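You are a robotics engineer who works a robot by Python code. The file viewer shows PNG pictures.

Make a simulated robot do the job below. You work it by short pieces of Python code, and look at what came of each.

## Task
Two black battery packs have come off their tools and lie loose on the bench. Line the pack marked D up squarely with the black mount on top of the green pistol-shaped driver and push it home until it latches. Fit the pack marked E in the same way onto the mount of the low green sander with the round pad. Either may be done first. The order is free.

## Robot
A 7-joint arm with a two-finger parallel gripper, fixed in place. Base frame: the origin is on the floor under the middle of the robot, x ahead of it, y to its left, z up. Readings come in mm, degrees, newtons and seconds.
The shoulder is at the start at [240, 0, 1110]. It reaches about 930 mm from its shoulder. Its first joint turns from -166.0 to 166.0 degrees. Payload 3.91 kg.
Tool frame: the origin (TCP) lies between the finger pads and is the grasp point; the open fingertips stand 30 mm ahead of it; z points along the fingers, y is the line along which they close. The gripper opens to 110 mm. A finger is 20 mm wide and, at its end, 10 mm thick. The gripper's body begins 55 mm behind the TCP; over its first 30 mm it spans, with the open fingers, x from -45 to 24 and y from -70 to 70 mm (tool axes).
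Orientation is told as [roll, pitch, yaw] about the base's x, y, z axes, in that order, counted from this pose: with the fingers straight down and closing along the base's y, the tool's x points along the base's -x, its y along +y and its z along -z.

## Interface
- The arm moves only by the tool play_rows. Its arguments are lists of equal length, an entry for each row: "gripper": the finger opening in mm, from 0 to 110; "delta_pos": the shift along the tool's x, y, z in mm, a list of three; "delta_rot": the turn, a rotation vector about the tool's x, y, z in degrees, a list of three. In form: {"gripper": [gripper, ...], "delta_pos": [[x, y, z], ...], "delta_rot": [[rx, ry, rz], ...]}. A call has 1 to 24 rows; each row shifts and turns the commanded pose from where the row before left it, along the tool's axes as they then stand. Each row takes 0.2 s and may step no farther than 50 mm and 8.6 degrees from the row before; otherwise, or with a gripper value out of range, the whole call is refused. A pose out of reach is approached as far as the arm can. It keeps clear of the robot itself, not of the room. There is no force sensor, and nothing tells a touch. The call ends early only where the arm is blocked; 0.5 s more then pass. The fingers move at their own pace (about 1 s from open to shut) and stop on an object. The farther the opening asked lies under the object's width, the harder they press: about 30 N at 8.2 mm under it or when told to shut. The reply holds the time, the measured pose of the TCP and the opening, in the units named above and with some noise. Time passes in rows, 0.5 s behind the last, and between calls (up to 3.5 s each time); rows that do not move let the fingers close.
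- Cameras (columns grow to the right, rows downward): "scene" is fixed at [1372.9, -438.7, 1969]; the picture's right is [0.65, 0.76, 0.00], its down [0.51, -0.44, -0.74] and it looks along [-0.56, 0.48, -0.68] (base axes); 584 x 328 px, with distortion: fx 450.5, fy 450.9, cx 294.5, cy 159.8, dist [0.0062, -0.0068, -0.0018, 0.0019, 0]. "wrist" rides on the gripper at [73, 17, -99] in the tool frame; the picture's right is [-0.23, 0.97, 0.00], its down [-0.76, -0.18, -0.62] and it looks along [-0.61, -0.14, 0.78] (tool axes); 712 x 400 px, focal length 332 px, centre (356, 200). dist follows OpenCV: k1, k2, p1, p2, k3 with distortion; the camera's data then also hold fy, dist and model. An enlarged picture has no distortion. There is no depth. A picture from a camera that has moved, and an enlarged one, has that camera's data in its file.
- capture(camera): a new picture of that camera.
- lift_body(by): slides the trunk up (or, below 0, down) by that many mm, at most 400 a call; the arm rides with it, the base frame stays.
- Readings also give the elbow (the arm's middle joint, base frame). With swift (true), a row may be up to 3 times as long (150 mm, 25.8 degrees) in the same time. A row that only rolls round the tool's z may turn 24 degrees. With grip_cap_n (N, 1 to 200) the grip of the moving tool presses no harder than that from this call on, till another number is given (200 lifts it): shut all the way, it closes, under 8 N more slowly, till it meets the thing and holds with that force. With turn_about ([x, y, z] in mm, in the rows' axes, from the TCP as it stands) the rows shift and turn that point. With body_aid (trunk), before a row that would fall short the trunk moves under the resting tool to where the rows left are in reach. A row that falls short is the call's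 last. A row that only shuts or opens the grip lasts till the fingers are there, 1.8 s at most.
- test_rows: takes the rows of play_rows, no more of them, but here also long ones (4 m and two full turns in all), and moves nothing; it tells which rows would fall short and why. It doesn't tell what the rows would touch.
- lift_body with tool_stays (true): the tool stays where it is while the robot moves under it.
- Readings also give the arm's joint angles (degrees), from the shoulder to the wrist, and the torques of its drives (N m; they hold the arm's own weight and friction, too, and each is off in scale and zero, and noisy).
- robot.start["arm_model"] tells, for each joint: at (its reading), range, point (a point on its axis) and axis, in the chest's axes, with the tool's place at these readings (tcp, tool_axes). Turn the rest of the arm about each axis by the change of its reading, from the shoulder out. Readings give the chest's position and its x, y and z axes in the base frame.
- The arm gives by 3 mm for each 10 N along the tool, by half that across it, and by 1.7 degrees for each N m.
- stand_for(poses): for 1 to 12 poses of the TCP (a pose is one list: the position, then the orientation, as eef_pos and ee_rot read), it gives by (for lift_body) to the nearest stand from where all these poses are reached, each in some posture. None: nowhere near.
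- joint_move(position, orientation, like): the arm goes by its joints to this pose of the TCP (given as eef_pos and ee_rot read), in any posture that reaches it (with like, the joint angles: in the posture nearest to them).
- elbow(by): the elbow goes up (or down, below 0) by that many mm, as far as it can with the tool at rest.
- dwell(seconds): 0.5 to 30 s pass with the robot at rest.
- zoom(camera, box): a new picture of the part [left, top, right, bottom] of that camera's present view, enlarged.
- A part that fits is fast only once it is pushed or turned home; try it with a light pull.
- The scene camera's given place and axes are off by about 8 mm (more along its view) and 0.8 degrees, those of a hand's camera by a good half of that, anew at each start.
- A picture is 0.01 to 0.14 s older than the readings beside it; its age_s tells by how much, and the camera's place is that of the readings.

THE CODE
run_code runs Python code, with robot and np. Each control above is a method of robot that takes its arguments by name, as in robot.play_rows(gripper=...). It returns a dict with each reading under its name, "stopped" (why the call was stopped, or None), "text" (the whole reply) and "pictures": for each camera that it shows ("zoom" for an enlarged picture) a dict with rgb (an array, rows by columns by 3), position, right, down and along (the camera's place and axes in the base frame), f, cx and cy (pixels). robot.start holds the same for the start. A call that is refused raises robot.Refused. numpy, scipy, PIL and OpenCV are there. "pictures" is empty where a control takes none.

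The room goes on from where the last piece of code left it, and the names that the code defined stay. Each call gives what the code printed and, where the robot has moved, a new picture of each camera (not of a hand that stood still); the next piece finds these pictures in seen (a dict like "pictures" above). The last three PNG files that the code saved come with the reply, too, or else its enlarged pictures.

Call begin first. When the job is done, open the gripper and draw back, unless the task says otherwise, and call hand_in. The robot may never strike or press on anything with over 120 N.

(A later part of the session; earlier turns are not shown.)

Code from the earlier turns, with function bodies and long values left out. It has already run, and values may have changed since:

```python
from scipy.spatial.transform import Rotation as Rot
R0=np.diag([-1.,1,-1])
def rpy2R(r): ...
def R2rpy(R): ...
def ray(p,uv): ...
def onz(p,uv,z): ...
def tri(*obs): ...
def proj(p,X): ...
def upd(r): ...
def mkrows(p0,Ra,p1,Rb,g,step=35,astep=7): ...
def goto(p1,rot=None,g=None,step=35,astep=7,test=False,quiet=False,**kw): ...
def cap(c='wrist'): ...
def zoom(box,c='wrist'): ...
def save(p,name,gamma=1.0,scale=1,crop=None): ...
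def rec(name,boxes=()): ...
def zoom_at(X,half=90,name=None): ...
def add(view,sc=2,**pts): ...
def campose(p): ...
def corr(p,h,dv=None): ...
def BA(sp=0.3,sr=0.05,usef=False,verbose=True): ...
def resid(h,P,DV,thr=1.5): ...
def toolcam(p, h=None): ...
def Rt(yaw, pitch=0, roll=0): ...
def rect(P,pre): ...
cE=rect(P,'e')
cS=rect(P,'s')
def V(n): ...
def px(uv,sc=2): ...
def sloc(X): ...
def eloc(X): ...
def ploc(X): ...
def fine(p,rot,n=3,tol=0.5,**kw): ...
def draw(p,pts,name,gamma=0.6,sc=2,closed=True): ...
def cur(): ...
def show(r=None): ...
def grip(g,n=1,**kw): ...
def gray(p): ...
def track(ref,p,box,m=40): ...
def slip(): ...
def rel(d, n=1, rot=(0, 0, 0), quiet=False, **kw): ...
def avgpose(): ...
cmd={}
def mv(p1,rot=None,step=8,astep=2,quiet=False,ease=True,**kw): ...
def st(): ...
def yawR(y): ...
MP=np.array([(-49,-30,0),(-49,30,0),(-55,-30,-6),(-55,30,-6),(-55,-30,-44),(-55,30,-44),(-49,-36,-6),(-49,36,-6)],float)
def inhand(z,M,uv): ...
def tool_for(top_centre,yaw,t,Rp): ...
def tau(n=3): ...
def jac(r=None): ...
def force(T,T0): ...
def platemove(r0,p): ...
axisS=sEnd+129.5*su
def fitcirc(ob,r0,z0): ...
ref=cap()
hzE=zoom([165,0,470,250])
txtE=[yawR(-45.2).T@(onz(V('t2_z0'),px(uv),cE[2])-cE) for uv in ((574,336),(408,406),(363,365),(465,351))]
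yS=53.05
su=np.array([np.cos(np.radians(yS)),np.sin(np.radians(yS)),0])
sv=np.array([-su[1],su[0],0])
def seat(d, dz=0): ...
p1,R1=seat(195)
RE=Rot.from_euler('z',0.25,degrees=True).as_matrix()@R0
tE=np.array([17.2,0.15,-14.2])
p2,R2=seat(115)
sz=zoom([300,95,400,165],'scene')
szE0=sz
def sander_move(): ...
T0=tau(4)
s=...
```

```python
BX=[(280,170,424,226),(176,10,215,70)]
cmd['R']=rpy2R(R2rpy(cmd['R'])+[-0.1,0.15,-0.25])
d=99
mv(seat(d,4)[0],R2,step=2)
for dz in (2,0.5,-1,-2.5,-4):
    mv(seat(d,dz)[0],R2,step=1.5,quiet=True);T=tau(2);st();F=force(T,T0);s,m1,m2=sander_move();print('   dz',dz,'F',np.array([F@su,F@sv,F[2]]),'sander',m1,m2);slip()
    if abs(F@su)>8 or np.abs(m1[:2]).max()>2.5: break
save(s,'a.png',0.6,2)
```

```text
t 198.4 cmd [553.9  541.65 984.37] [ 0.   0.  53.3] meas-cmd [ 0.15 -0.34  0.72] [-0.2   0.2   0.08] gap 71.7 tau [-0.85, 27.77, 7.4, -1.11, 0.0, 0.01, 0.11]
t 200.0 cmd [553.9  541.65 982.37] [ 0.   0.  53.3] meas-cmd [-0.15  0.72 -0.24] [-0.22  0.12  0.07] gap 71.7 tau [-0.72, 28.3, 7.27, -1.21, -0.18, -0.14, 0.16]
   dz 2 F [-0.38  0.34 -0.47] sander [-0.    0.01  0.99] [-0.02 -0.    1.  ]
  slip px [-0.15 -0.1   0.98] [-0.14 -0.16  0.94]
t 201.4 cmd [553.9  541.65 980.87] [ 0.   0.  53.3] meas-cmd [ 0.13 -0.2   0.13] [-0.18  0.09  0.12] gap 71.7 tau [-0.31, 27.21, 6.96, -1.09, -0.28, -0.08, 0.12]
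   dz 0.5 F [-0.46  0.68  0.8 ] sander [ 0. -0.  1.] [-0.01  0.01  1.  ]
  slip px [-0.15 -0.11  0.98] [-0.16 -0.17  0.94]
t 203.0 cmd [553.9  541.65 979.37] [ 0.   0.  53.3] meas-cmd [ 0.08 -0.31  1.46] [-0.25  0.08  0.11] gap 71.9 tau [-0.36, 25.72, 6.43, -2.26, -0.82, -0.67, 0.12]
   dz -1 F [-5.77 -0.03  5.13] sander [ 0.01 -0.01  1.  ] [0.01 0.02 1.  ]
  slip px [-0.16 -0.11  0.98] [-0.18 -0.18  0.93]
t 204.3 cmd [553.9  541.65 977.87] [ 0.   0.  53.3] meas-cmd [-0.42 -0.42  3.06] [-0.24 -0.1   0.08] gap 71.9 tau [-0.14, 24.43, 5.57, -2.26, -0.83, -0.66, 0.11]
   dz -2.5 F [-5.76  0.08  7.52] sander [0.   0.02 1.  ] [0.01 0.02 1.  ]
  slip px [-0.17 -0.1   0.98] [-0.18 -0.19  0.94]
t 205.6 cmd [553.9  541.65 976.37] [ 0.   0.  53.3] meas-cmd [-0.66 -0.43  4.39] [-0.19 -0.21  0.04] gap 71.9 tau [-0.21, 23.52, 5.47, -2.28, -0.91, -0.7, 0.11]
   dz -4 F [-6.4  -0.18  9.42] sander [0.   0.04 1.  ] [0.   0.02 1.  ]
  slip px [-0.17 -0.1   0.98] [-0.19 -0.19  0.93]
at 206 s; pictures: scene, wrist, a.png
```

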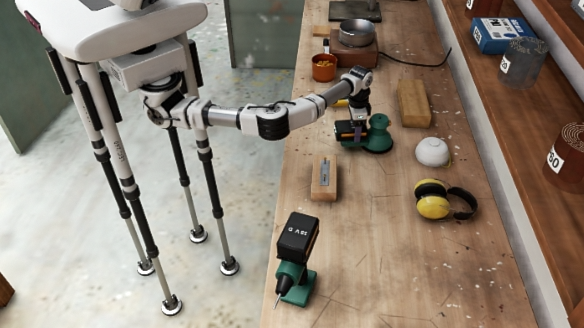

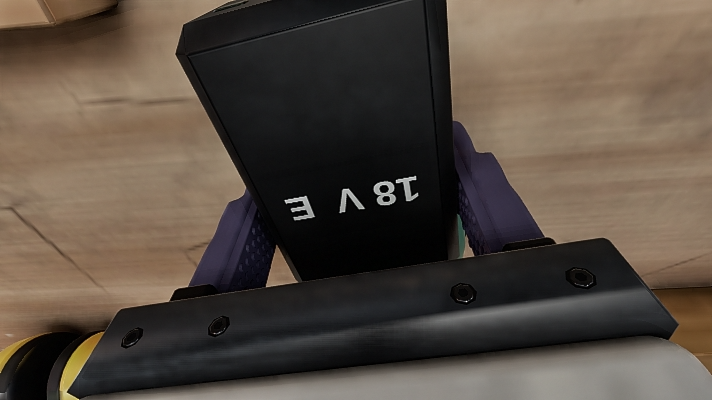

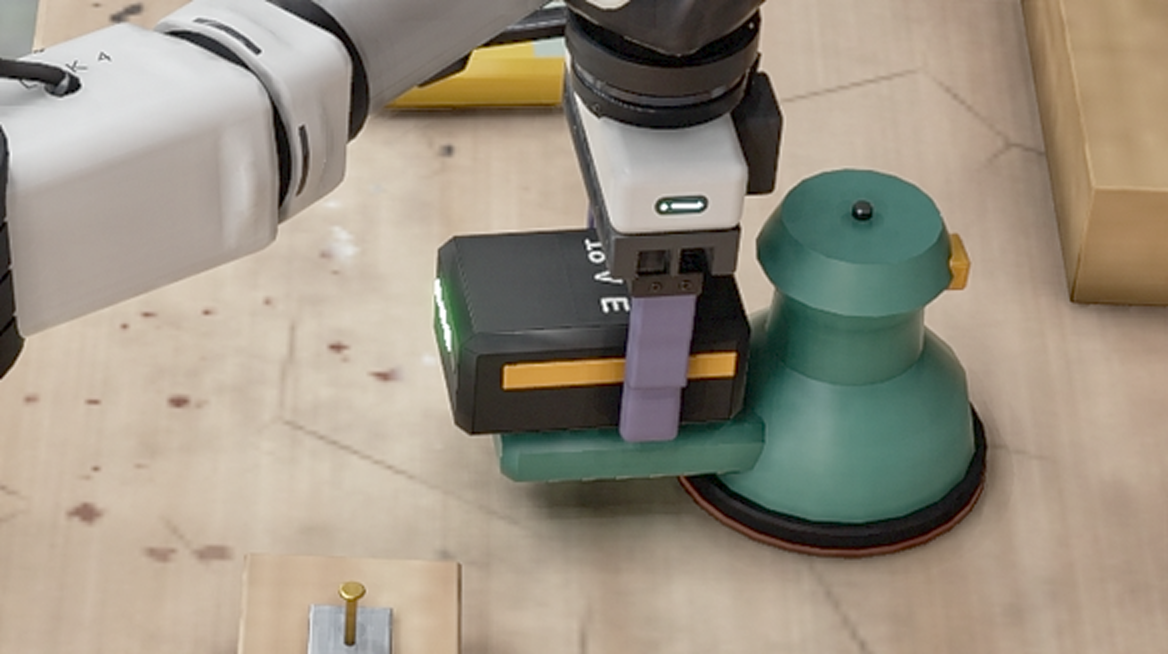

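```python
def step(d,dz,n=2):
    mv(seat(d,dz)[0],R2,step=1.5,quiet=True);T=tau(n);st();F=force(T,T0);s,m1,m2=sander_move();print('   d',d,'dz',dz,'F',np.array([F@su,F@sv,F[2]]),'sander',m1,m2);slip()
    return F,s,m1
d=99.5
for dz in (-6,-8,-9.5):
    F,s,m1=step(d,dz)
    if abs(F@su)>14 or np.abs(m1[:2]).max()>2.5: break
save(s,'a.png',0.6,2)
for dz in (-3,0.5,2,3.5):
    F,s,m1=step(d,dz)
    if np.abs(m1[:2]).max()>2.5: break
save(s,'b.png',0.6,2)
```

```text
t 207.2 cmd [553.6  541.26 974.37] [ 0.   0.  53.3] meas-cmd [-0.38 -0.5   6.03] [-0.17  0.2   0.09] gap 71.9 tau [-0.76, 20.03, 3.92, -0.33, -0.33, -0.28, 0.12]
   d 99.5 dz -6 F [-1.59 -0.72 13.62] sander [-0.06  0.02  1.  ] [-0.03  0.    1.  ]
  slip px [-0.17 -0.12  0.98] [-0.21 -0.24  0.94]
t 208.9 cmd [553.6  541.26 972.37] [ 0.   0.  53.3] meas-cmd [-0.53 -0.42  8.05] [-0.22  0.22 -0.05] gap 71.9 tau [-0.76, 18.41, 3.36, -0.7, -0.8, -0.82, 0.08]
   d 99.5 dz -8 F [-4.48 -1.22 17.51] sander [-0.05  0.04  1.  ] [-0.03 -0.01  1.  ]
  slip px [-0.18 -0.13  0.98] [-0.22 -0.29  0.93]
t 210.3 cmd [553.6  541.26 970.87] [ 0.   0.  53.3] meas-cmd [-0.66 -0.44  9.5 ] [-0.22  0.22 -0.06] gap 71.9 tau [-0.58, 17.09, 2.57, -0.79, -0.72, -0.81, 0.06]
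   d 99.5 dz -9.5 F [-4.56 -1.45 19.79] sander [-0.06  0.01  0.99] [-0.05 -0.01  1.  ]
  slip px [-0.18 -0.13  0.98] [-0.23 -0.3   0.93]
t 212.8 cmd [553.6  541.26 977.37] [ 0.   0.  53.3] meas-cmd [-0.56 -0.35  3.04] [-0.17  0.23  0.03] gap 71.9 tau [-0.64, 24.34, 5.72, -1.63, -0.62, -0.51, -0.01]
   d 99.5 dz -3 F [-4.37 -0.51  7.28] sander [0.01 0.01 0.99] [-0.02  0.    1.  ]
  slip px [-0.18 -0.14  0.98] [-0.22 -0.31  0.93]
t 215.0 cmd [553.6  541.26 980.87] [ 0.   0.  53.3] meas-cmd [ 0.39 -0.19  0.54] [-0.15  0.22  0.07] gap 71.9 tau [-0.43, 28.13, 7.47, -1.21, -0.37, -0.3, 0.12]
   d 99.5 dz 0.5 F [-1.37  0.41 -0.45] sander [0.01 0.02 1.  ] [-0.02  0.02  1.  ]
  slip px [-0.16 -0.13  0.98] [-0.18 -0.29  0.94]
t 216.3 cmd [553.6  541.26 982.37] [ 0.   0.  53.3] meas-cmd [ 0.85 -0.01 -0.54] [-0.15  0.15  0.07] gap 71.9 tau [-0.58, 28.17, 7.53, -0.67, -0.09, -0.06, 0.15]
   d 99.5 dz 2 F [ 0.47  0.3  -0.99] sander [0.01 0.02 1.  ] [-0.02  0.01  1.  ]
  slip px [-0.15 -0.13  0.98] [-0.17 -0.28  0.93]
t 217.8 cmd [553.6  541.26 983.87] [ 0.   0.  53.3] meas-cmd [ 1.06  0.18 -1.11] [-0.17  0.14  0.06] gap 71.9 tau [-0.53, 28.43, 7.45, -0.98, -0.06, -0.09, 0.15]
   d 99.5 dz 3.5 F [ 0.02  0.22 -0.94] sander [0.01 0.02 1.  ] [-0.01  0.01  1.  ]
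  slip px [-0.15 -0.13  0.98] [-0.15 -0.27  0.93]
at 218 s; pictures: scene, wrist, a.png, b.png
```

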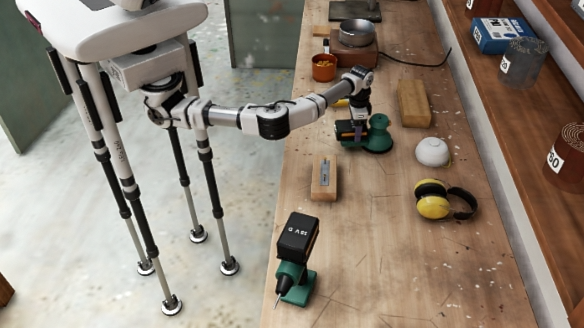

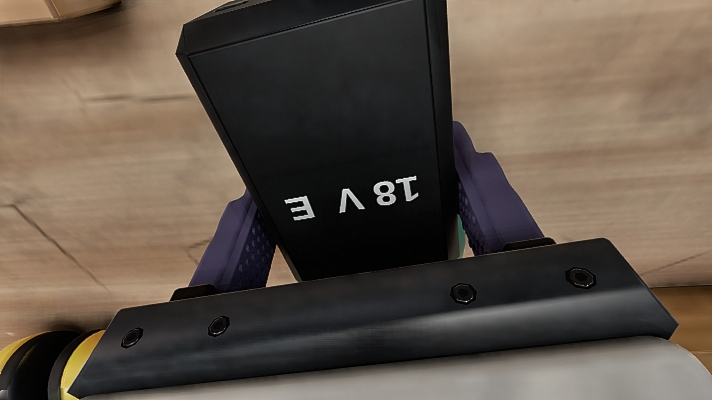

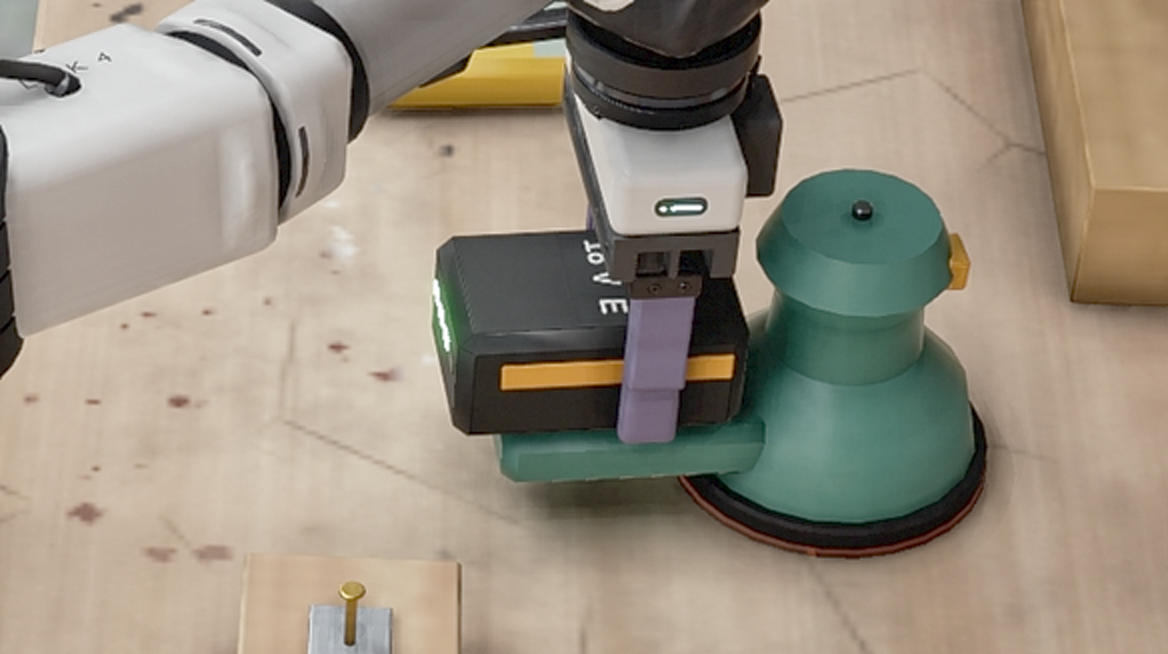

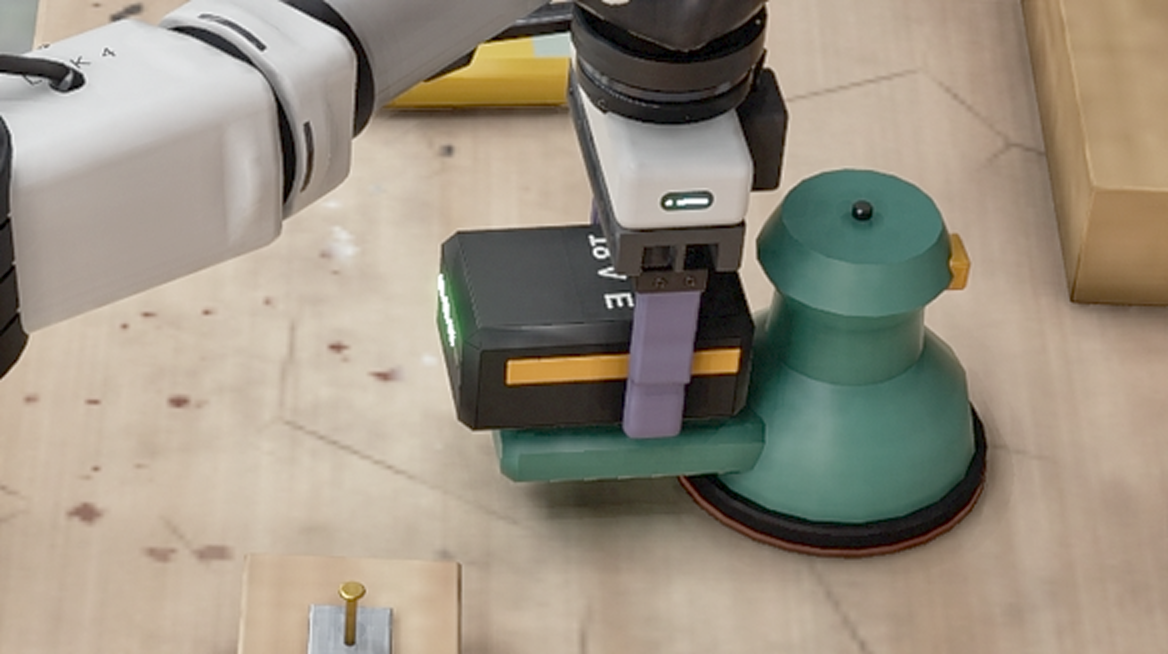

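```python
d=104
mv(seat(d,3.5)[0],R2,step=2)
for dz in (1,-1,-4,-7,-10,-12):
    F,s,m1=step(d,dz)
    if abs(F@su)>14 or np.abs(m1[:2]).max()>2.5: break
save(s,'a.png',0.6,2)
for dz in (-3,0.5,2,3.5):
    F,s,m1=step(d,dz)
    if np.abs(m1[:2]).max()>2.5: break
save(s,'b.png',0.6,2)
```

```text
t 219.1 cmd [550.89 537.66 983.87] [ 0.   0.  53.3] meas-cmd [ 0.87  0.26 -0.24] [-0.11  0.11  0.04] gap 71.8 tau [-0.05, 28.6, 7.81, -0.39, -0.14, -0.07, 0.19]
t 221.0 cmd [550.89 537.66 981.37] [ 0.   0.  53.3] meas-cmd [-0.17 -0.27 -0.5 ] [-0.16  0.13  0.03] gap 71.8 tau [-0.44, 27.91, 7.47, -1.2, -0.09, -0.02, 0.12]
   d 104 dz 1 F [-0.14  0.44 -0.39] sander [0.01 0.02 1.  ] [-0.01  0.    1.  ]
  slip px [-0.14 -0.13  0.98] [-0.18 -0.25  0.94]
t 222.6 cmd [550.89 537.66 979.37] [ 0.   0.  53.3] meas-cmd [ 0.11 -0.16  0.89] [-0.13  0.22  0.02] gap 71.8 tau [-1.4, 26.23, 6.36, -0.79, -0.1, 0.02, 0.14]
   d 104 dz -1 F [ 0.06 -0.32  2.74] sander [-0.01  0.04  1.  ] [-0.07 -0.02  1.  ]
  slip px [-0.14 -0.14  0.98] [-0.18 -0.26  0.93]
t 224.1 cmd [550.89 537.66 976.37] [ 0.   0.  53.3] meas-cmd [-0.03  0.01  3.9 ] [-0.13  0.21  0.02] gap 71.8 tau [-0.57, 22.93, 5.48, -0.27, -0.16, -0.14, 0.08]
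   d 104 dz -4 F [-0.05 -0.51  8.19] sander [-0.02  0.03  1.  ] [-0.03 -0.02  1.  ]
  slip px [-0.14 -0.14  0.98] [-0.2  -0.26  0.93]
t 225.7 cmd [550.89 537.66 973.37] [ 0.   0.  53.3] meas-cmd [ 0.18 -0.49  6.75] [-0.18 -0.06 -0.08] gap 71.8 tau [-1.03, 19.21, 3.81, 0.88, 0.23, 0.12, 0.11]
   d 104 dz -7 F [ 2.66 -1.23 14.11] sander [-0.63 -0.36  0.98] [-0.29 -0.2   1.  ]
  slip px [-0.15 -0.14  0.98] [-0.21 -0.29  0.93]
t 227.3 cmd [550.89 537.66 970.37] [ 0.   0.  53.3] meas-cmd [ 0.24 -0.09 10.33] [-0.07 -0.23 -0.09] gap 71.8 tau [-0.79, 16.11, 2.4, 0.3, -0.26, -0.35, 0.03]
   d 104 dz -10 F [-0.96 -1.65 20.09] sander [-1.09 -0.53  0.98] [-0.5  -0.16  0.99]
  slip px [-0.15 -0.15  0.98] [-0.23 -0.28  0.93]
t 228.8 cmd [550.89 537.66 968.37] [ 0.   0.  53.3] meas-cmd [-0.8  -0.32 11.61] [-0.08 -0.42 -0.15] gap 71.8 tau [-1.0, 13.87, 1.26, 0.38, -0.22, -0.44, 0.02]
   d 104 dz -12 F [-1.53 -2.28 24.51] sander [-1.51 -0.89  0.98] [ 0.19 -0.6   0.99]
  slip px [-0.15 -0.15  0.98] [-0.25 -0.27  0.93]
t 231.6 cmd [550.89 537.66 977.37] [ 0.   0.  53.3] meas-cmd [0.49 0.06 3.69] [-0.08  0.21 -0.03] gap 71.8 tau [-0.61, 23.63, 5.42, -0.05, 0.03, -0.04, 0.13]
   d 104 dz -3 F [ 1.56 -0.28  6.81] sander [-0.07  0.03  1.  ] [-0.08 -0.02  1.  ]
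  slip px [-0.14 -0.15  0.98] [-0.24 -0.3   0.93]
t 233.7 cmd [550.89 537.66 980.87] [ 0.   0.  53.3] meas-cmd [0.71 0.89 0.61] [-0.12 -0.09  0.02] gap 71.8 tau [-0.6, 27.82, 7.7, -0.75, -0.09, -0.09, 0.13]
   d 104 dz 0.5 F [ 0.49  0.44 -1.19] sander [-0.    0.04  1.  ] [-0.03 -0.02  1.  ]
  slip px [-0.15 -0.15  0.97] [-0.25 -0.33  0.93]
t 235.3 cmd [550.89 537.66 982.37] [ 0.   0.  53.3] meas-cmd [-0.42 -0.3   0.24] [-0.05 -0.05  0.07] gap 71.8 tau [-0.4, 27.87, 7.58, -0.85, -0.11, -0.08, 0.17]
   d 104 dz 2 F [ 0.27  0.24 -0.51] sander [0.   0.04 1.  ] [-0.03 -0.02  1.  ]
  slip px [-0.16 -0.16  0.97] [-0.27 -0.33  0.93]
t 236.8 cmd [550.89 537.66 983.87] [ 0.   0.  53.3] meas-cmd [0.45 0.85 0.13] [-0.1  -0.04 -0.01] gap 71.8 tau [-0.31, 27.84, 7.61, -0.81, -0.09, -0.08, 0.12]
   d 104 dz 3.5 F [ 0.69  0.36 -0.69] sander [0.   0.04 1.  ] [-0.03 -0.02  1.  ]
  slip px [-0.17 -0.17  0.97] [-0.27 -0.33  0.93]
at 237 s; pictures: scene, wrist, a.png, b.png
```

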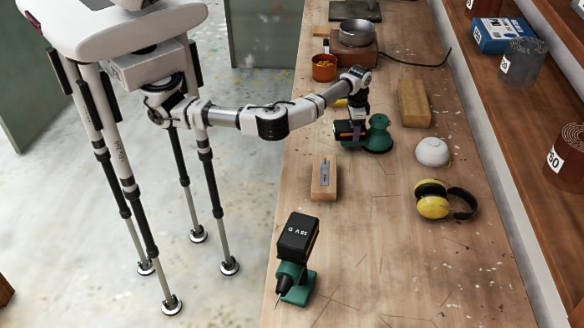

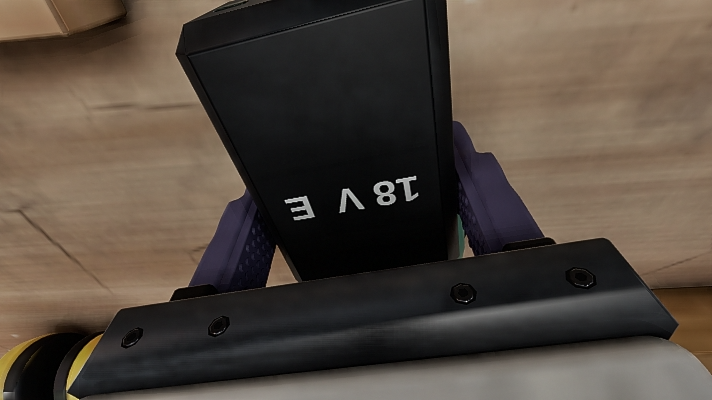

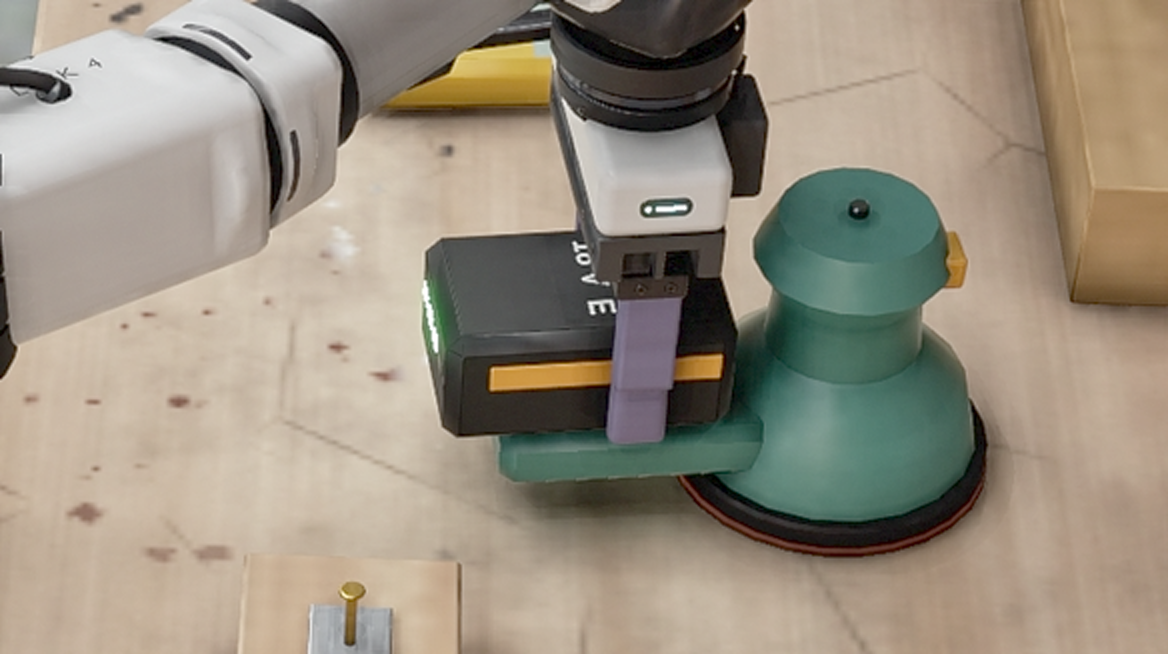

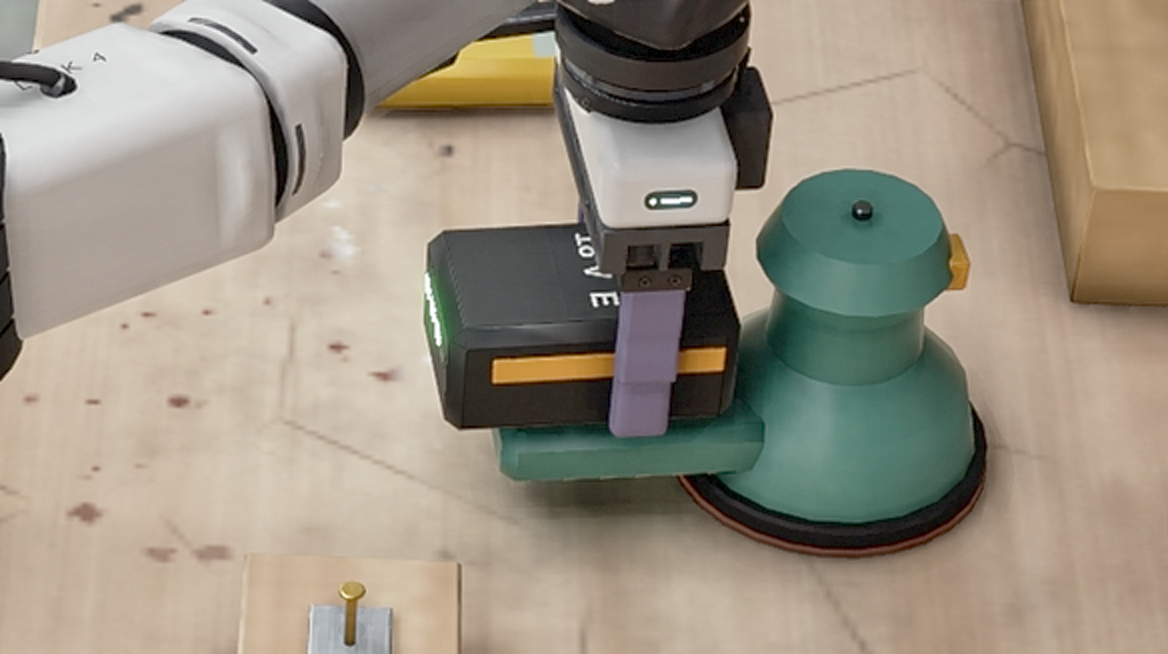

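```python
def attempt(d,deep=-11):
    mv(seat(d,3.5)[0],R2,step=2,quiet=True)
    for dz in (0.5,-3,-7,deep):
        F,s,m1=step(d,dz,1)
        if abs(F@su)>14 or np.abs(m1[:2]).max()>4: break
    save(s,'a.png',0.6,2)
    for dz in (0.5,2,3.5):
        F,s,m1=step(d,dz,2)
        if np.abs(m1[:2]).max()>3: break
    save(s,'b.png',0.6,2)
    return F
F=attempt(110)
```

```text
t 239.3 cmd [547.28 532.86 980.87] [ 0.   0.  53.3] meas-cmd [-0.25 -1.14  0.13] [-0.06 -0.04  0.06] gap 71.8 tau [-0.69, 27.69, 7.84, -0.92, -0.05, -0.04, 0.13]
   d 110 dz 0.5 F [-0.08 -0.08 -0.36] sander [0.01 0.04 1.  ] [-0.01 -0.02  1.  ]
  slip px [-0.18 -0.18  0.97] [-0.3  -0.3   0.93]
t 240.9 cmd [547.28 532.86 977.37] [ 0.   0.  53.3] meas-cmd [-0.78 -0.28  3.12] [-0.16  0.24  0.25] gap 71.8 tau [0.91, 23.83, 5.44, -1.49, -0.56, 0.25, 0.32]
   d 110 dz -3 F [-1.01  2.02  7.09] sander [-0.1  -0.02  1.  ] [-0.09 -0.05  1.  ]
  slip px [-0.18 -0.21  0.97] [-0.3  -0.33  0.93]
t 242.7 cmd [547.28 532.86 973.37] [ 0.   0.  53.3] meas-cmd [-0.71  0.04  7.33] [-0.07 -0.04  0.25] gap 71.8 tau [1.05, 19.06, 3.21, -1.61, -0.89, -0.2, 0.3]
   d 110 dz -7 F [-3.68  1.34 16.29] sander [-0.4  -0.12  0.99] [-0.2  -0.14  1.  ]
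  slip px [-0.18 -0.21  0.97] [-0.32 -0.33  0.93]
t 244.4 cmd [547.28 532.86 969.37] [ 0.   0.  53.3] meas-cmd [-0.82 -0.79 11.29] [-0.1  -0.27  0.24] gap 71.8 tau [0.46, 15.34, 1.35, -1.49, -0.93, -0.38, 0.27]
   d 110 dz -11 F [-5.13  0.07 23.46] sander [-1.15 -0.53  0.99] [-0.47 -0.37  0.99]
  slip px [-0.19 -0.22  0.96] [-0.35 -0.32  0.93]
t 247.5 cmd [547.28 532.86 980.87] [ 0.   0.  53.3] meas-cmd [-0.43 -0.95 -0.33] [-0.06  0.21  0.52] gap 71.8 tau [1.81, 27.21, 6.81, -1.7, -0.47, 0.42, 0.46]
   d 110 dz 0.5 F [0.49 3.7  0.59] sander [0.05 0.06 1.  ] [0.05 0.06 1.  ]
  slip px [-0.18 -0.22  0.96] [-0.33 -0.3   0.93]
t 248.8 cmd [547.28 532.86 982.37] [ 0.   0.  53.3] meas-cmd [-0.36 -0.76 -1.95] [-0.1   0.21  0.28] gap 71.9 tau [0.68, 30.6, 8.32, -1.83, -0.76, 0.09, 0.51]
   d 110 dz 2 F [-1.64  2.3  -3.62] sander [0.03 0.09 1.  ] [0.05 0.05 1.  ]
  slip px [-0.18 -0.22  0.97] [-0.37 -0.32  0.93]
t 250.4 cmd [547.28 532.86 983.87] [ 0.   0.  53.3] meas-cmd [ 0.47 -0.96  0.43] [-0.08 -0.09  0.01] gap 71.5 tau [-0.49, 27.54, 7.72, -0.76, -0.07, -0.03, 0.14]
   d 110 dz 3.5 F [-0.04 -0.    0.23] sander [-0.01  0.13  1.  ] [0.1  0.12 1.  ]
  slip px [-0.19 -0.21  0.97] [-0.39 -0.28  0.93]
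at 250 s; pictures: scene, wrist, a.png, b.png
```

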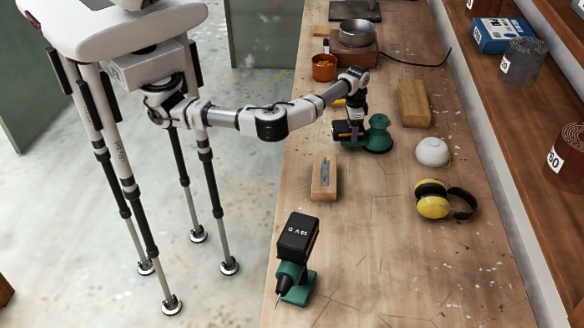

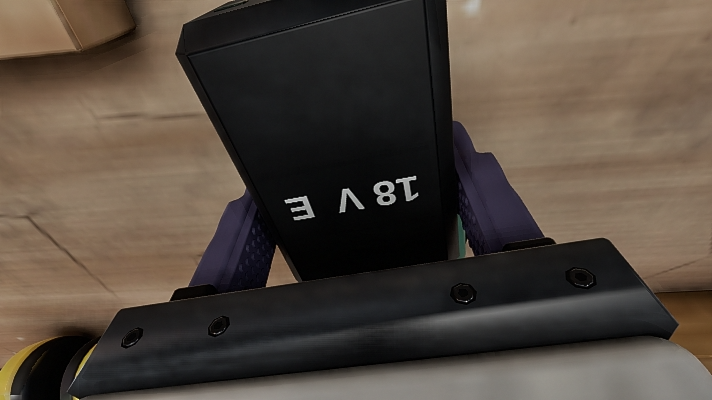

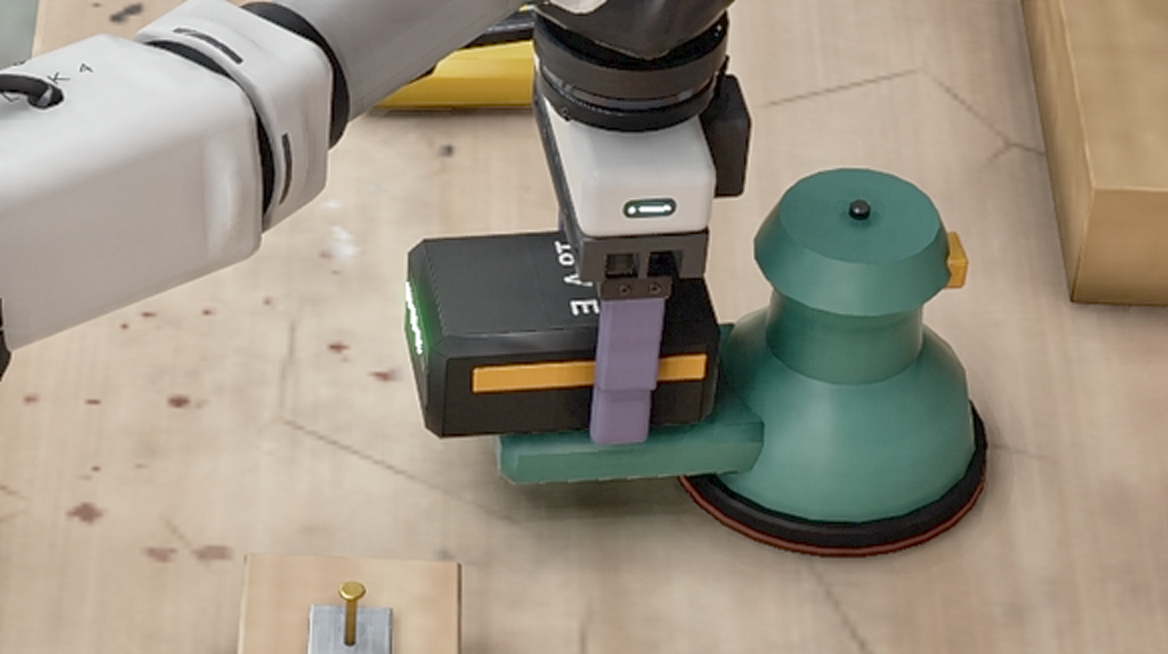

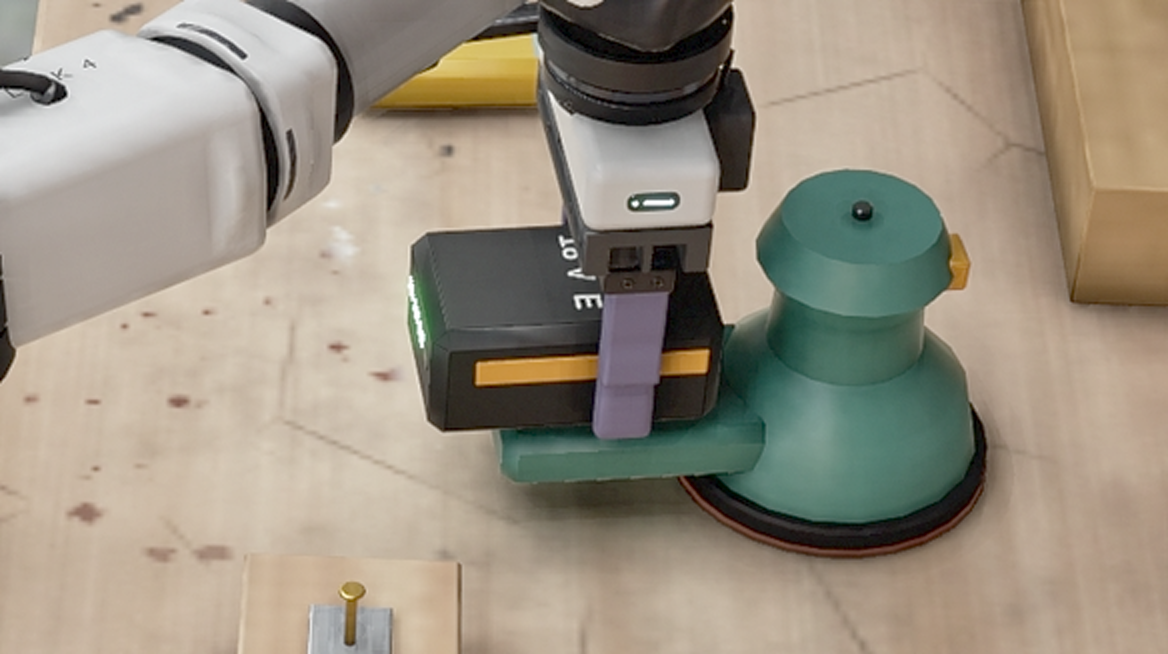

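```python
R2=rpy2R([0.08,0,53.55])
d=110
mv(seat(d,3.5)[0],R2,step=2,quiet=True)
for dd,dz in ((110,0.5),(110,-3),(109.7,-7),(109.4,-11),(109.1,-14),(108.8,-17)):
    F,s,m1=step(dd,dz,2)
    if abs(F@su)>16 or np.abs(m1[:2]).max()>5 or abs(track(ref,cap(),BX[0])[1])>2: break
save(s,'a.png',0.6,2)
```

```text
t 252.2 cmd [547.28 532.86 980.87] [ 0.08  0.   53.55] meas-cmd [ 0.01 -0.61  0.08] [-0.19 -0.08 -0.24] gap 71.5 tau [-0.36, 27.5, 7.54, -0.87, -0.1, -0.04, 0.13]
   d 110 dz 0.5 F [ 0.17  0.24 -0.2 ] sander [-0.    0.13  1.  ] [0.1  0.12 1.  ]
  slip px [-0.2  -0.21  0.96] [-0.41 -0.29  0.93]
t 254.3 cmd [547.28 532.86 977.37] [ 0.08  0.   53.55] meas-cmd [-0.39  0.17  2.89] [-0.18  0.14 -0.28] gap 71.5 tau [-0.42, 23.3, 5.68, 0.16, -0.03, -0.05, 0.17]
   d 110 dz -3 F [ 1.27 -0.43  7.1 ] sander [-0.13  0.14  0.99] [0.   0.07 1.  ]
  slip px [-0.2  -0.22  0.96] [-0.4  -0.31  0.93]
t 256.4 cmd [547.46 533.1  973.37] [ 0.08  0.   53.55] meas-cmd [-0.9   0.53  6.64] [-0.23 -0.16 -0.34] gap 71.5 tau [-0.88, 19.09, 3.43, 0.32, -0.09, -0.23, 0.08]
   d 109.7 dz -7 F [ 0.25 -1.54 15.26] sander [-0.83 -0.27  0.99] [-0.25 -0.17  1.  ]
  slip px [-0.19 -0.21  0.96] [-0.4  -0.3   0.93]
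t 258.5 cmd [547.65 533.34 969.37] [ 0.08  0.   53.55] meas-cmd [-1.23  0.42 10.62] [-0.24 -0.23 -0.42] gap 71.5 tau [-1.13, 14.77, 2.01, -0.43, -0.6, -0.76, 0.05]
   d 109.4 dz -11 F [-4.43 -2.49 23.53] sander [-0.93 -0.31  0.99] [-0.33 -0.21  0.99]
  slip px [-0.2  -0.22  0.96] [-0.43 -0.34  0.93]
t 260.7 cmd [547.83 533.58 966.37] [ 0.08  0.   53.55] meas-cmd [-1.08 -0.81 13.55] [-0.18 -0.49 -0.04] gap 71.7 tau [-0.82, 10.96, 0.38, -0.24, -0.53, -0.74, 0.07]
   d 109.1 dz -14 F [-4.58 -2.82 29.89] sander [-1.56 -0.84  0.98] [-0.64 -0.24  0.99]
  slip px [-0.2  -0.22  0.96] [-0.49 -0.4   0.93]
t 262.8 cmd [548.01 533.82 963.37] [ 0.08  0.   53.55] meas-cmd [-2.09 -0.82 16.36] [-0.27 -0.35 -0.26] gap 71.8 tau [-1.36, 8.62, -1.01, -0.46, -1.0, -1.25, -0.07]
   d 108.8 dz -17 F [-7.62 -3.93 35.37] sander [-1.44 -0.64  0.98] [-0.64 -0.24  0.99]
  slip px [-0.15 -0.18  0.97] [-0.58 -0.04  0.93]
at 263 s; pictures: scene, wrist, a.png
```

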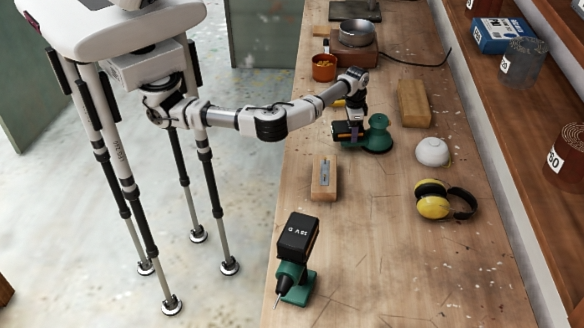

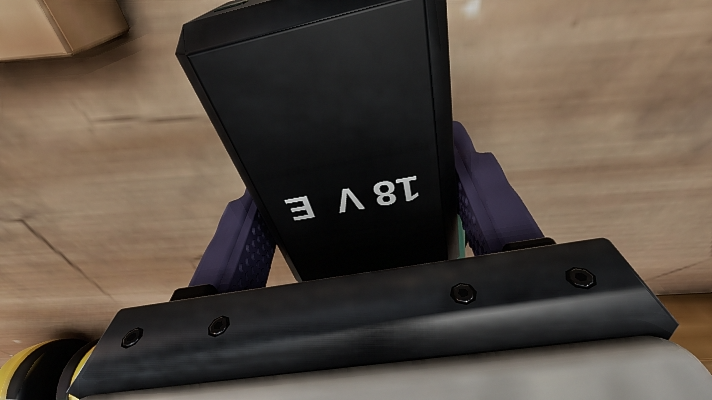

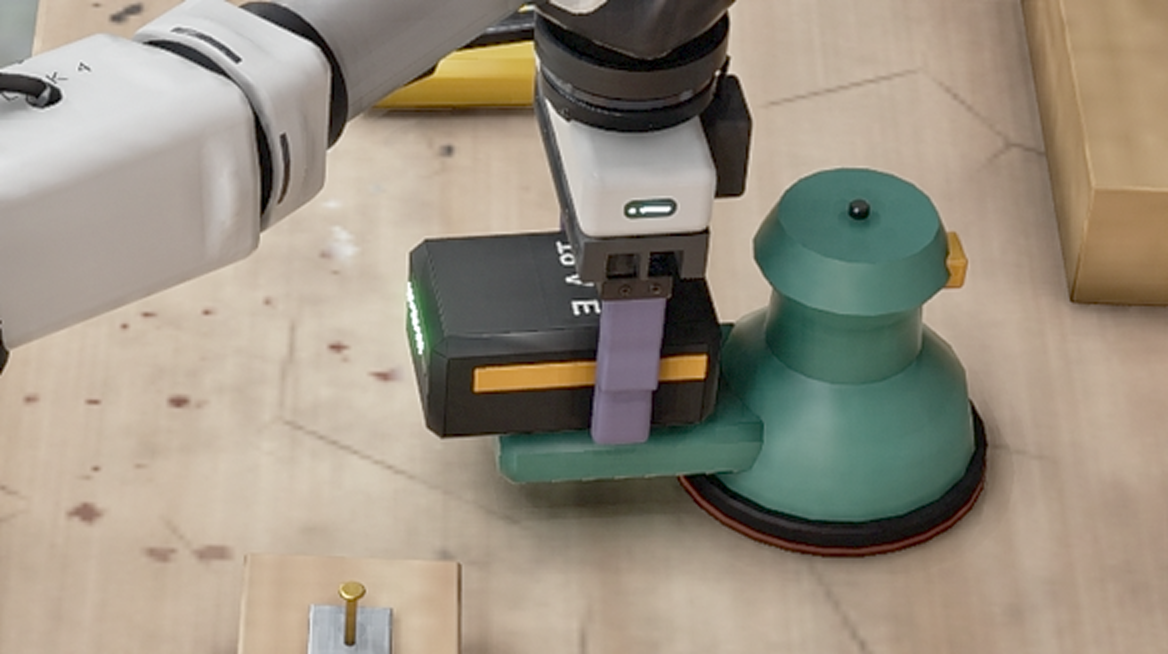

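```python
for dd,dz in ((109.4,-9),(110,-2),(110,0.5),(110,1.5),(110,2.5),(110,3.5)):
    F,s,m1=step(dd,dz,2)
    if np.abs(m1[:2]).max()>3: break
save(s,'b.png',0.6,2)
```

```text
t 265.5 cmd [547.65 533.34 971.37] [ 0.08  0.   53.55] meas-cmd [-0.98  0.45  9.54] [-0.07 -0.06  0.06] gap 71.8 tau [-0.27, 17.09, 2.6, -0.47, -0.62, -0.37, 0.1]
   d 109.4 dz -9 F [-2.69 -0.95 19.07] sander [-0.37 -0.07  0.99] [-0.14 -0.08  1.  ]
  slip px [-0.14 -0.18  0.97] [-0.57 -0.05  0.93]
t 268.0 cmd [547.28 532.86 978.37] [ 0.08  0.   53.55] meas-cmd [-0.66  1.36  2.21] [-0.14  0.21  0.04] gap 71.8 tau [-0.92, 23.08, 5.82, 0.29, 0.05, 0.02, 0.09]
   d 110 dz -2 F [ 1.71 -0.7   7.21] sander [-0.08  0.07  1.  ] [-0.03  0.03  1.  ]
  slip px [-0.14 -0.18  0.97] [-0.57 -0.04  0.93]
t 269.6 cmd [547.28 532.86 980.87] [ 0.08  0.   53.55] meas-cmd [0.07 0.97 0.7 ] [-0.24  0.03  0.05] gap 71.8 tau [-0.59, 27.51, 7.86, -0.82, -0.09, -0.04, 0.15]
   d 110 dz 0.5 F [ 0.3  -0.05 -0.84] sander [-0.    0.09  1.  ] [0.01 0.03 1.  ]
  slip px [-0.14 -0.18  0.97] [-0.56 -0.05  0.93]
t 271.0 cmd [547.28 532.86 981.87] [ 0.08  0.   53.55] meas-cmd [ 0.24 -0.09  0.01] [-0.23  0.02  0.07] gap 71.8 tau [-0.51, 27.6, 7.77, -0.73, -0.11, -0.03, 0.14]
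   d 110 dz 1.5 F [ 0.    0.13 -0.18] sander [-0.    0.09  1.  ] [0.01 0.03 1.  ]
  slip px [-0.14 -0.18  0.97] [-0.57 -0.05  0.93]
t 272.3 cmd [547.28 532.86 982.87] [ 0.08  0.   53.55] meas-cmd [ 0.44  0.11 -0.64] [-0.23  0.02  0.07] gap 71.8 tau [-0.31, 27.92, 7.93, -0.76, -0.12, -0.03, 0.14]
   d 110 dz 2.5 F [ 0.26  0.29 -0.76] sander [-0.    0.09  1.  ] [0.01 0.04 1.  ]
  slip px [-0.14 -0.18  0.97] [-0.57 -0.04  0.93]
t 274.0 cmd [547.28 532.86 983.87] [ 0.08  0.   53.55] meas-cmd [-0.06  0.69  0.28] [-0.25  0.01  0.06] gap 71.8 tau [-0.73, 27.63, 7.57, -0.64, -0.07, -0.07, 0.11]
   d 110 dz 3.5 F [ 0.14 -0.08 -0.22] sander [-0.    0.08  1.  ] [0.01 0.03 1.  ]
  slip px [-0.14 -0.18  0.97] [-0.56 -0.04  0.93]
at 274 s; pictures: scene, wrist, b.png
```

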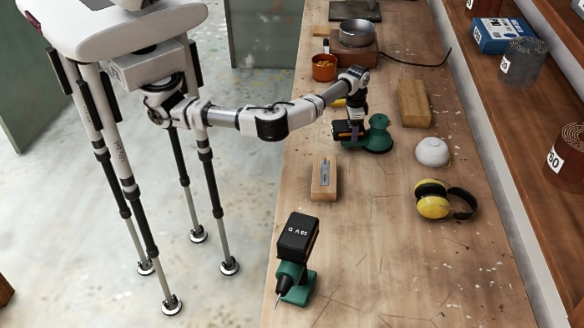

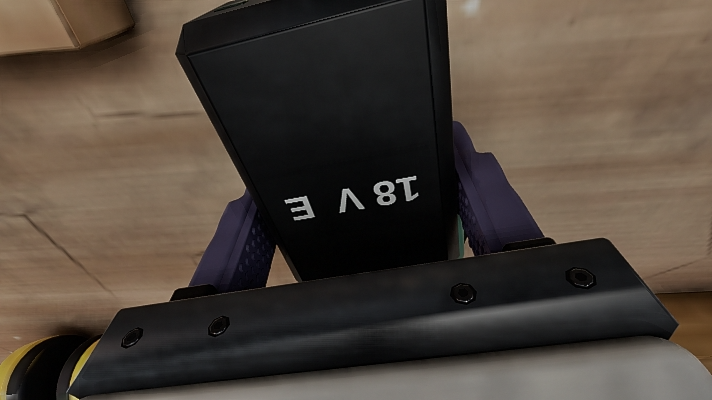

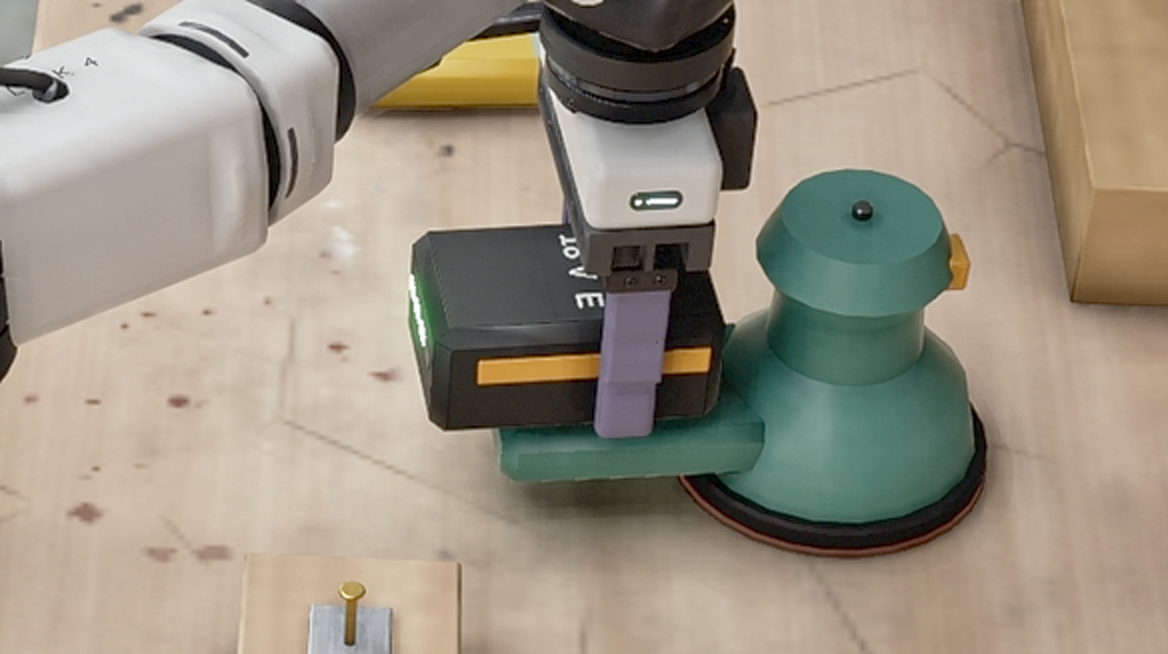

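```python
d=115
mv(seat(d,3.5)[0],R2,step=2,quiet=True)
for dd,dz in ((d,2),(d,0.5),(d,-1),(d,-3),(d,-7),(d,-11)):
    F,s,m1=step(dd,dz,2)
    if abs(F@su)>16 or np.abs(m1[:2]).max()>5 or abs(track(ref,cap(),BX[0])[1])>2: break
save(s,'a.png',0.6,2)
```

```text
t 276.9 cmd [544.28 528.87 982.37] [ 0.08  0.   53.55] meas-cmd [ 0.46 -1.12 -0.12] [-0.21  0.    0.05] gap 71.8 tau [-0.47, 27.38, 7.89, -0.95, -0.08, -0.02, 0.13]
   d 115 dz 2 F [-0.05 -0.03  0.16] sander [0.   0.09 1.  ] [0.02 0.03 1.  ]
  slip px [-0.14 -0.18  0.97] [-0.6  -0.03  0.93]
t 278.3 cmd [544.28 528.87 980.87] [ 0.08  0.   53.55] meas-cmd [ 1.22  0.66 -0.41] [-0.18  0.02  0.08] gap 71.8 tau [-0.46, 27.47, 7.86, -0.83, -0.1, -0.01, 0.18]
   d 115 dz 0.5 F [ 0.07  0.26 -0.27] sander [0.   0.09 1.  ] [0.03 0.04 1.  ]
  slip px [-0.14 -0.18  0.97] [-0.6  -0.03  0.93]
t 280.0 cmd [544.28 528.87 979.37] [ 0.08  0.   53.55] meas-cmd [ 0.76 -0.06  0.62] [-0.1   0.18  0.02] gap 71.8 tau [-0.47, 24.73, 6.68, -0.53, -0.14, -0.11, 0.11]
   d 115 dz -1 F [ 0.3  -0.32  4.68] sander [-0.03  0.1   1.  ] [-0.04 -0.02  1.  ]
  slip px [-0.14 -0.18  0.97] [-0.6  -0.01  0.93]
t 281.6 cmd [544.28 528.87 977.37] [ 0.08  0.   53.55] meas-cmd [ 0.8  -0.38  3.01] [-0.1   0.1   0.01] gap 71.8 tau [-0.85, 22.42, 5.28, -0.04, -0.14, -0.16, 0.06]
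   d 115 dz -3 F [ 0.56 -0.8   9.1 ] sander [-0.14  0.03  0.99] [-0.06 -0.01  1.  ]
  slip px [-0.14 -0.18  0.97] [-0.6  -0.03  0.93]
t 283.7 cmd [544.28 528.87 973.37] [ 0.08  0.   53.55] meas-cmd [ 0.62 -0.77  7.17] [-0.13 -0.08 -0.06] gap 71.8 tau [-0.8, 18.91, 3.76, -0.1, -0.16, -0.27, 0.06]
   d 115 dz -7 F [-0.99 -1.58 15.5 ] sander [-0.7  -0.3   0.99] [-0.29 -0.21  1.  ]
  slip px [-0.14 -0.18  0.97] [-0.59 -0.01  0.93]
t 285.8 cmd [544.28 528.87 969.37] [ 0.08  0.   53.55] meas-cmd [-0.53 -0.6  10.87] [-0.13 -0.29 -0.1 ] gap 71.8 tau [-1.35, 14.94, 1.93, -0.59, -0.61, -0.79, -0.03]
   d 115 dz -11 F [-4.35 -3.06 23.48] sander [-1.05 -0.47  0.99] [-0.52 -0.18  0.99]
  slip px [-0.14 -0.18  0.97] [-0.62 -0.01  0.93]
at 286 s; pictures: scene, wrist, a.png
```

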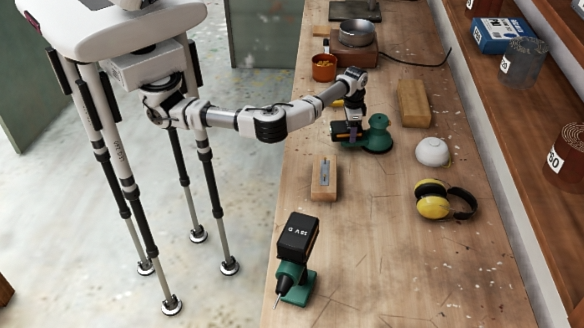

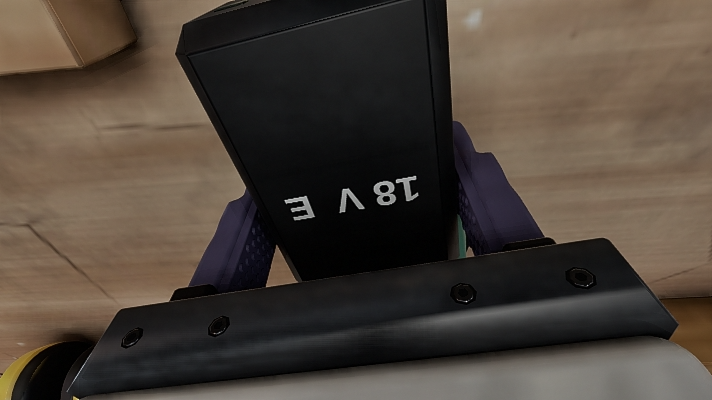

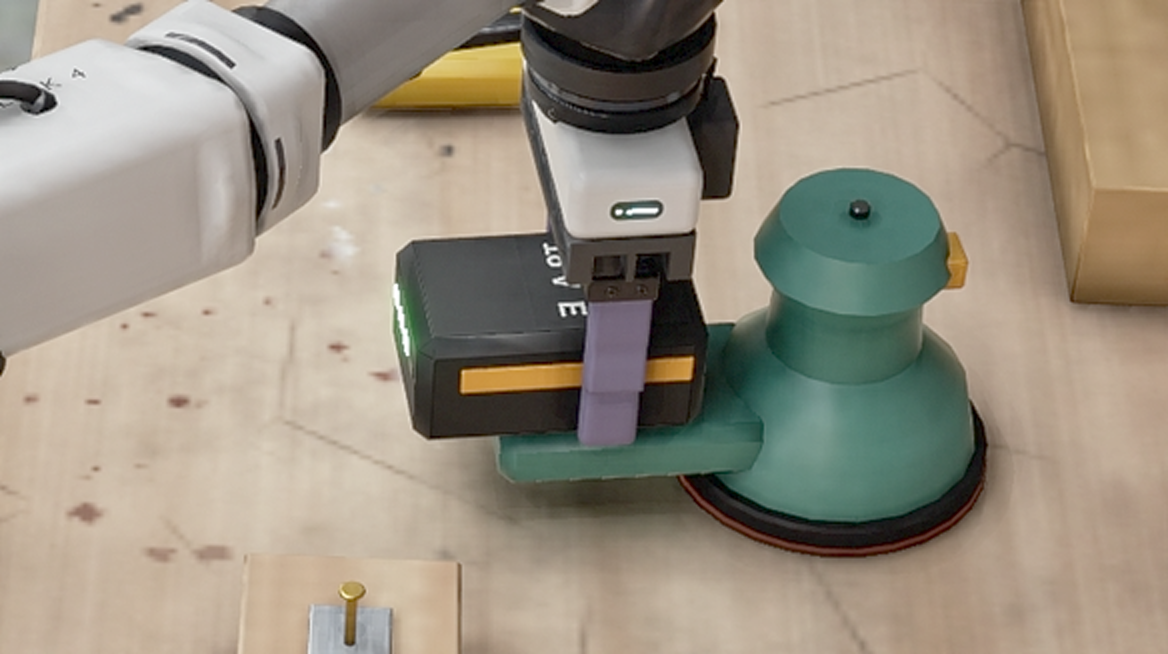

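```python
for dd,dz in ((d,-2),(d,0.5),(d,1.5),(d,2.5),(d,3.5)):
    F,s,m1=step(dd,dz,2)
    if np.abs(m1[:2]).max()>3: break
save(s,'b.png',0.6,2)
```

```text
t 288.5 cmd [544.28 528.87 978.37] [ 0.08  0.   53.55] meas-cmd [ 0.56 -0.26  2.4 ] [-0.09  0.19 -0.03] gap 71.8 tau [-0.92, 22.79, 5.5, -0.05, 0.05, 0.05, 0.08]
   d 115 dz -2 F [ 1.2  -0.87  7.85] sander [-0.08  0.07  1.  ] [-0.06 -0.02  1.  ]
  slip px [-0.14 -0.19  0.97] [-0.63 -0.01  0.93]
t 290.1 cmd [544.28 528.87 980.87] [ 0.08  0.   53.55] meas-cmd [ 0.64 -0.08 -0.14] [-0.15  0.01  0.1 ] gap 71.8 tau [-0.5, 27.47, 7.88, -0.95, -0.08, -0.05, 0.13]
   d 115 dz 0.5 F [-0.22 -0.12 -0.41] sander [0.   0.09 1.  ] [0.   0.01 1.  ]
  slip px [-0.14 -0.19  0.97] [-0.61 -0.01  0.93]
t 291.5 cmd [544.28 528.87 981.87] [ 0.08  0.   53.55] meas-cmd [ 1.24 -0.13 -1.25] [-0.15  0.01  0.1 ] gap 71.8 tau [-0.51, 27.33, 7.7, -0.95, -0.11, -0.04, 0.16]
   d 115 dz 1.5 F [ 0.22  0.09 -0.12] sander [0.   0.08 1.  ] [0.   0.01 1.  ]
  slip px [-0.14 -0.19  0.97] [-0.61 -0.01  0.93]
t 293.1 cmd [544.28 528.87 982.87] [ 0.08  0.   53.55] meas-cmd [-0.18 -0.39 -0.35] [-0.18  0.03  0.1 ] gap 71.8 tau [-0.38, 27.34, 7.83, -0.81, -0.07, -0.05, 0.16]
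   d 115 dz 2.5 F [0.52 0.58 0.06] sander [0.   0.08 1.  ] [-0.    0.01  1.  ]
  slip px [-0.14 -0.19  0.97] [-0.61 -0.01  0.93]
t 294.3 cmd [544.28 528.87 983.87] [ 0.08  0.   53.55] meas-cmd [1.04 0.46 0.29] [-0.16 -0.01  0.03] gap 71.8 tau [-0.54, 26.98, 8.0, -0.77, -0.08, -0.08, 0.1]
   d 115 dz 3.5 F [-0.28 -0.37 -0.2 ] sander [0.   0.08 1.  ] [0.   0.01 1.  ]
  slip px [-0.14 -0.19  0.97] [-0.62 -0.01  0.93]
at 294 s; pictures: scene, wrist, b.png
```

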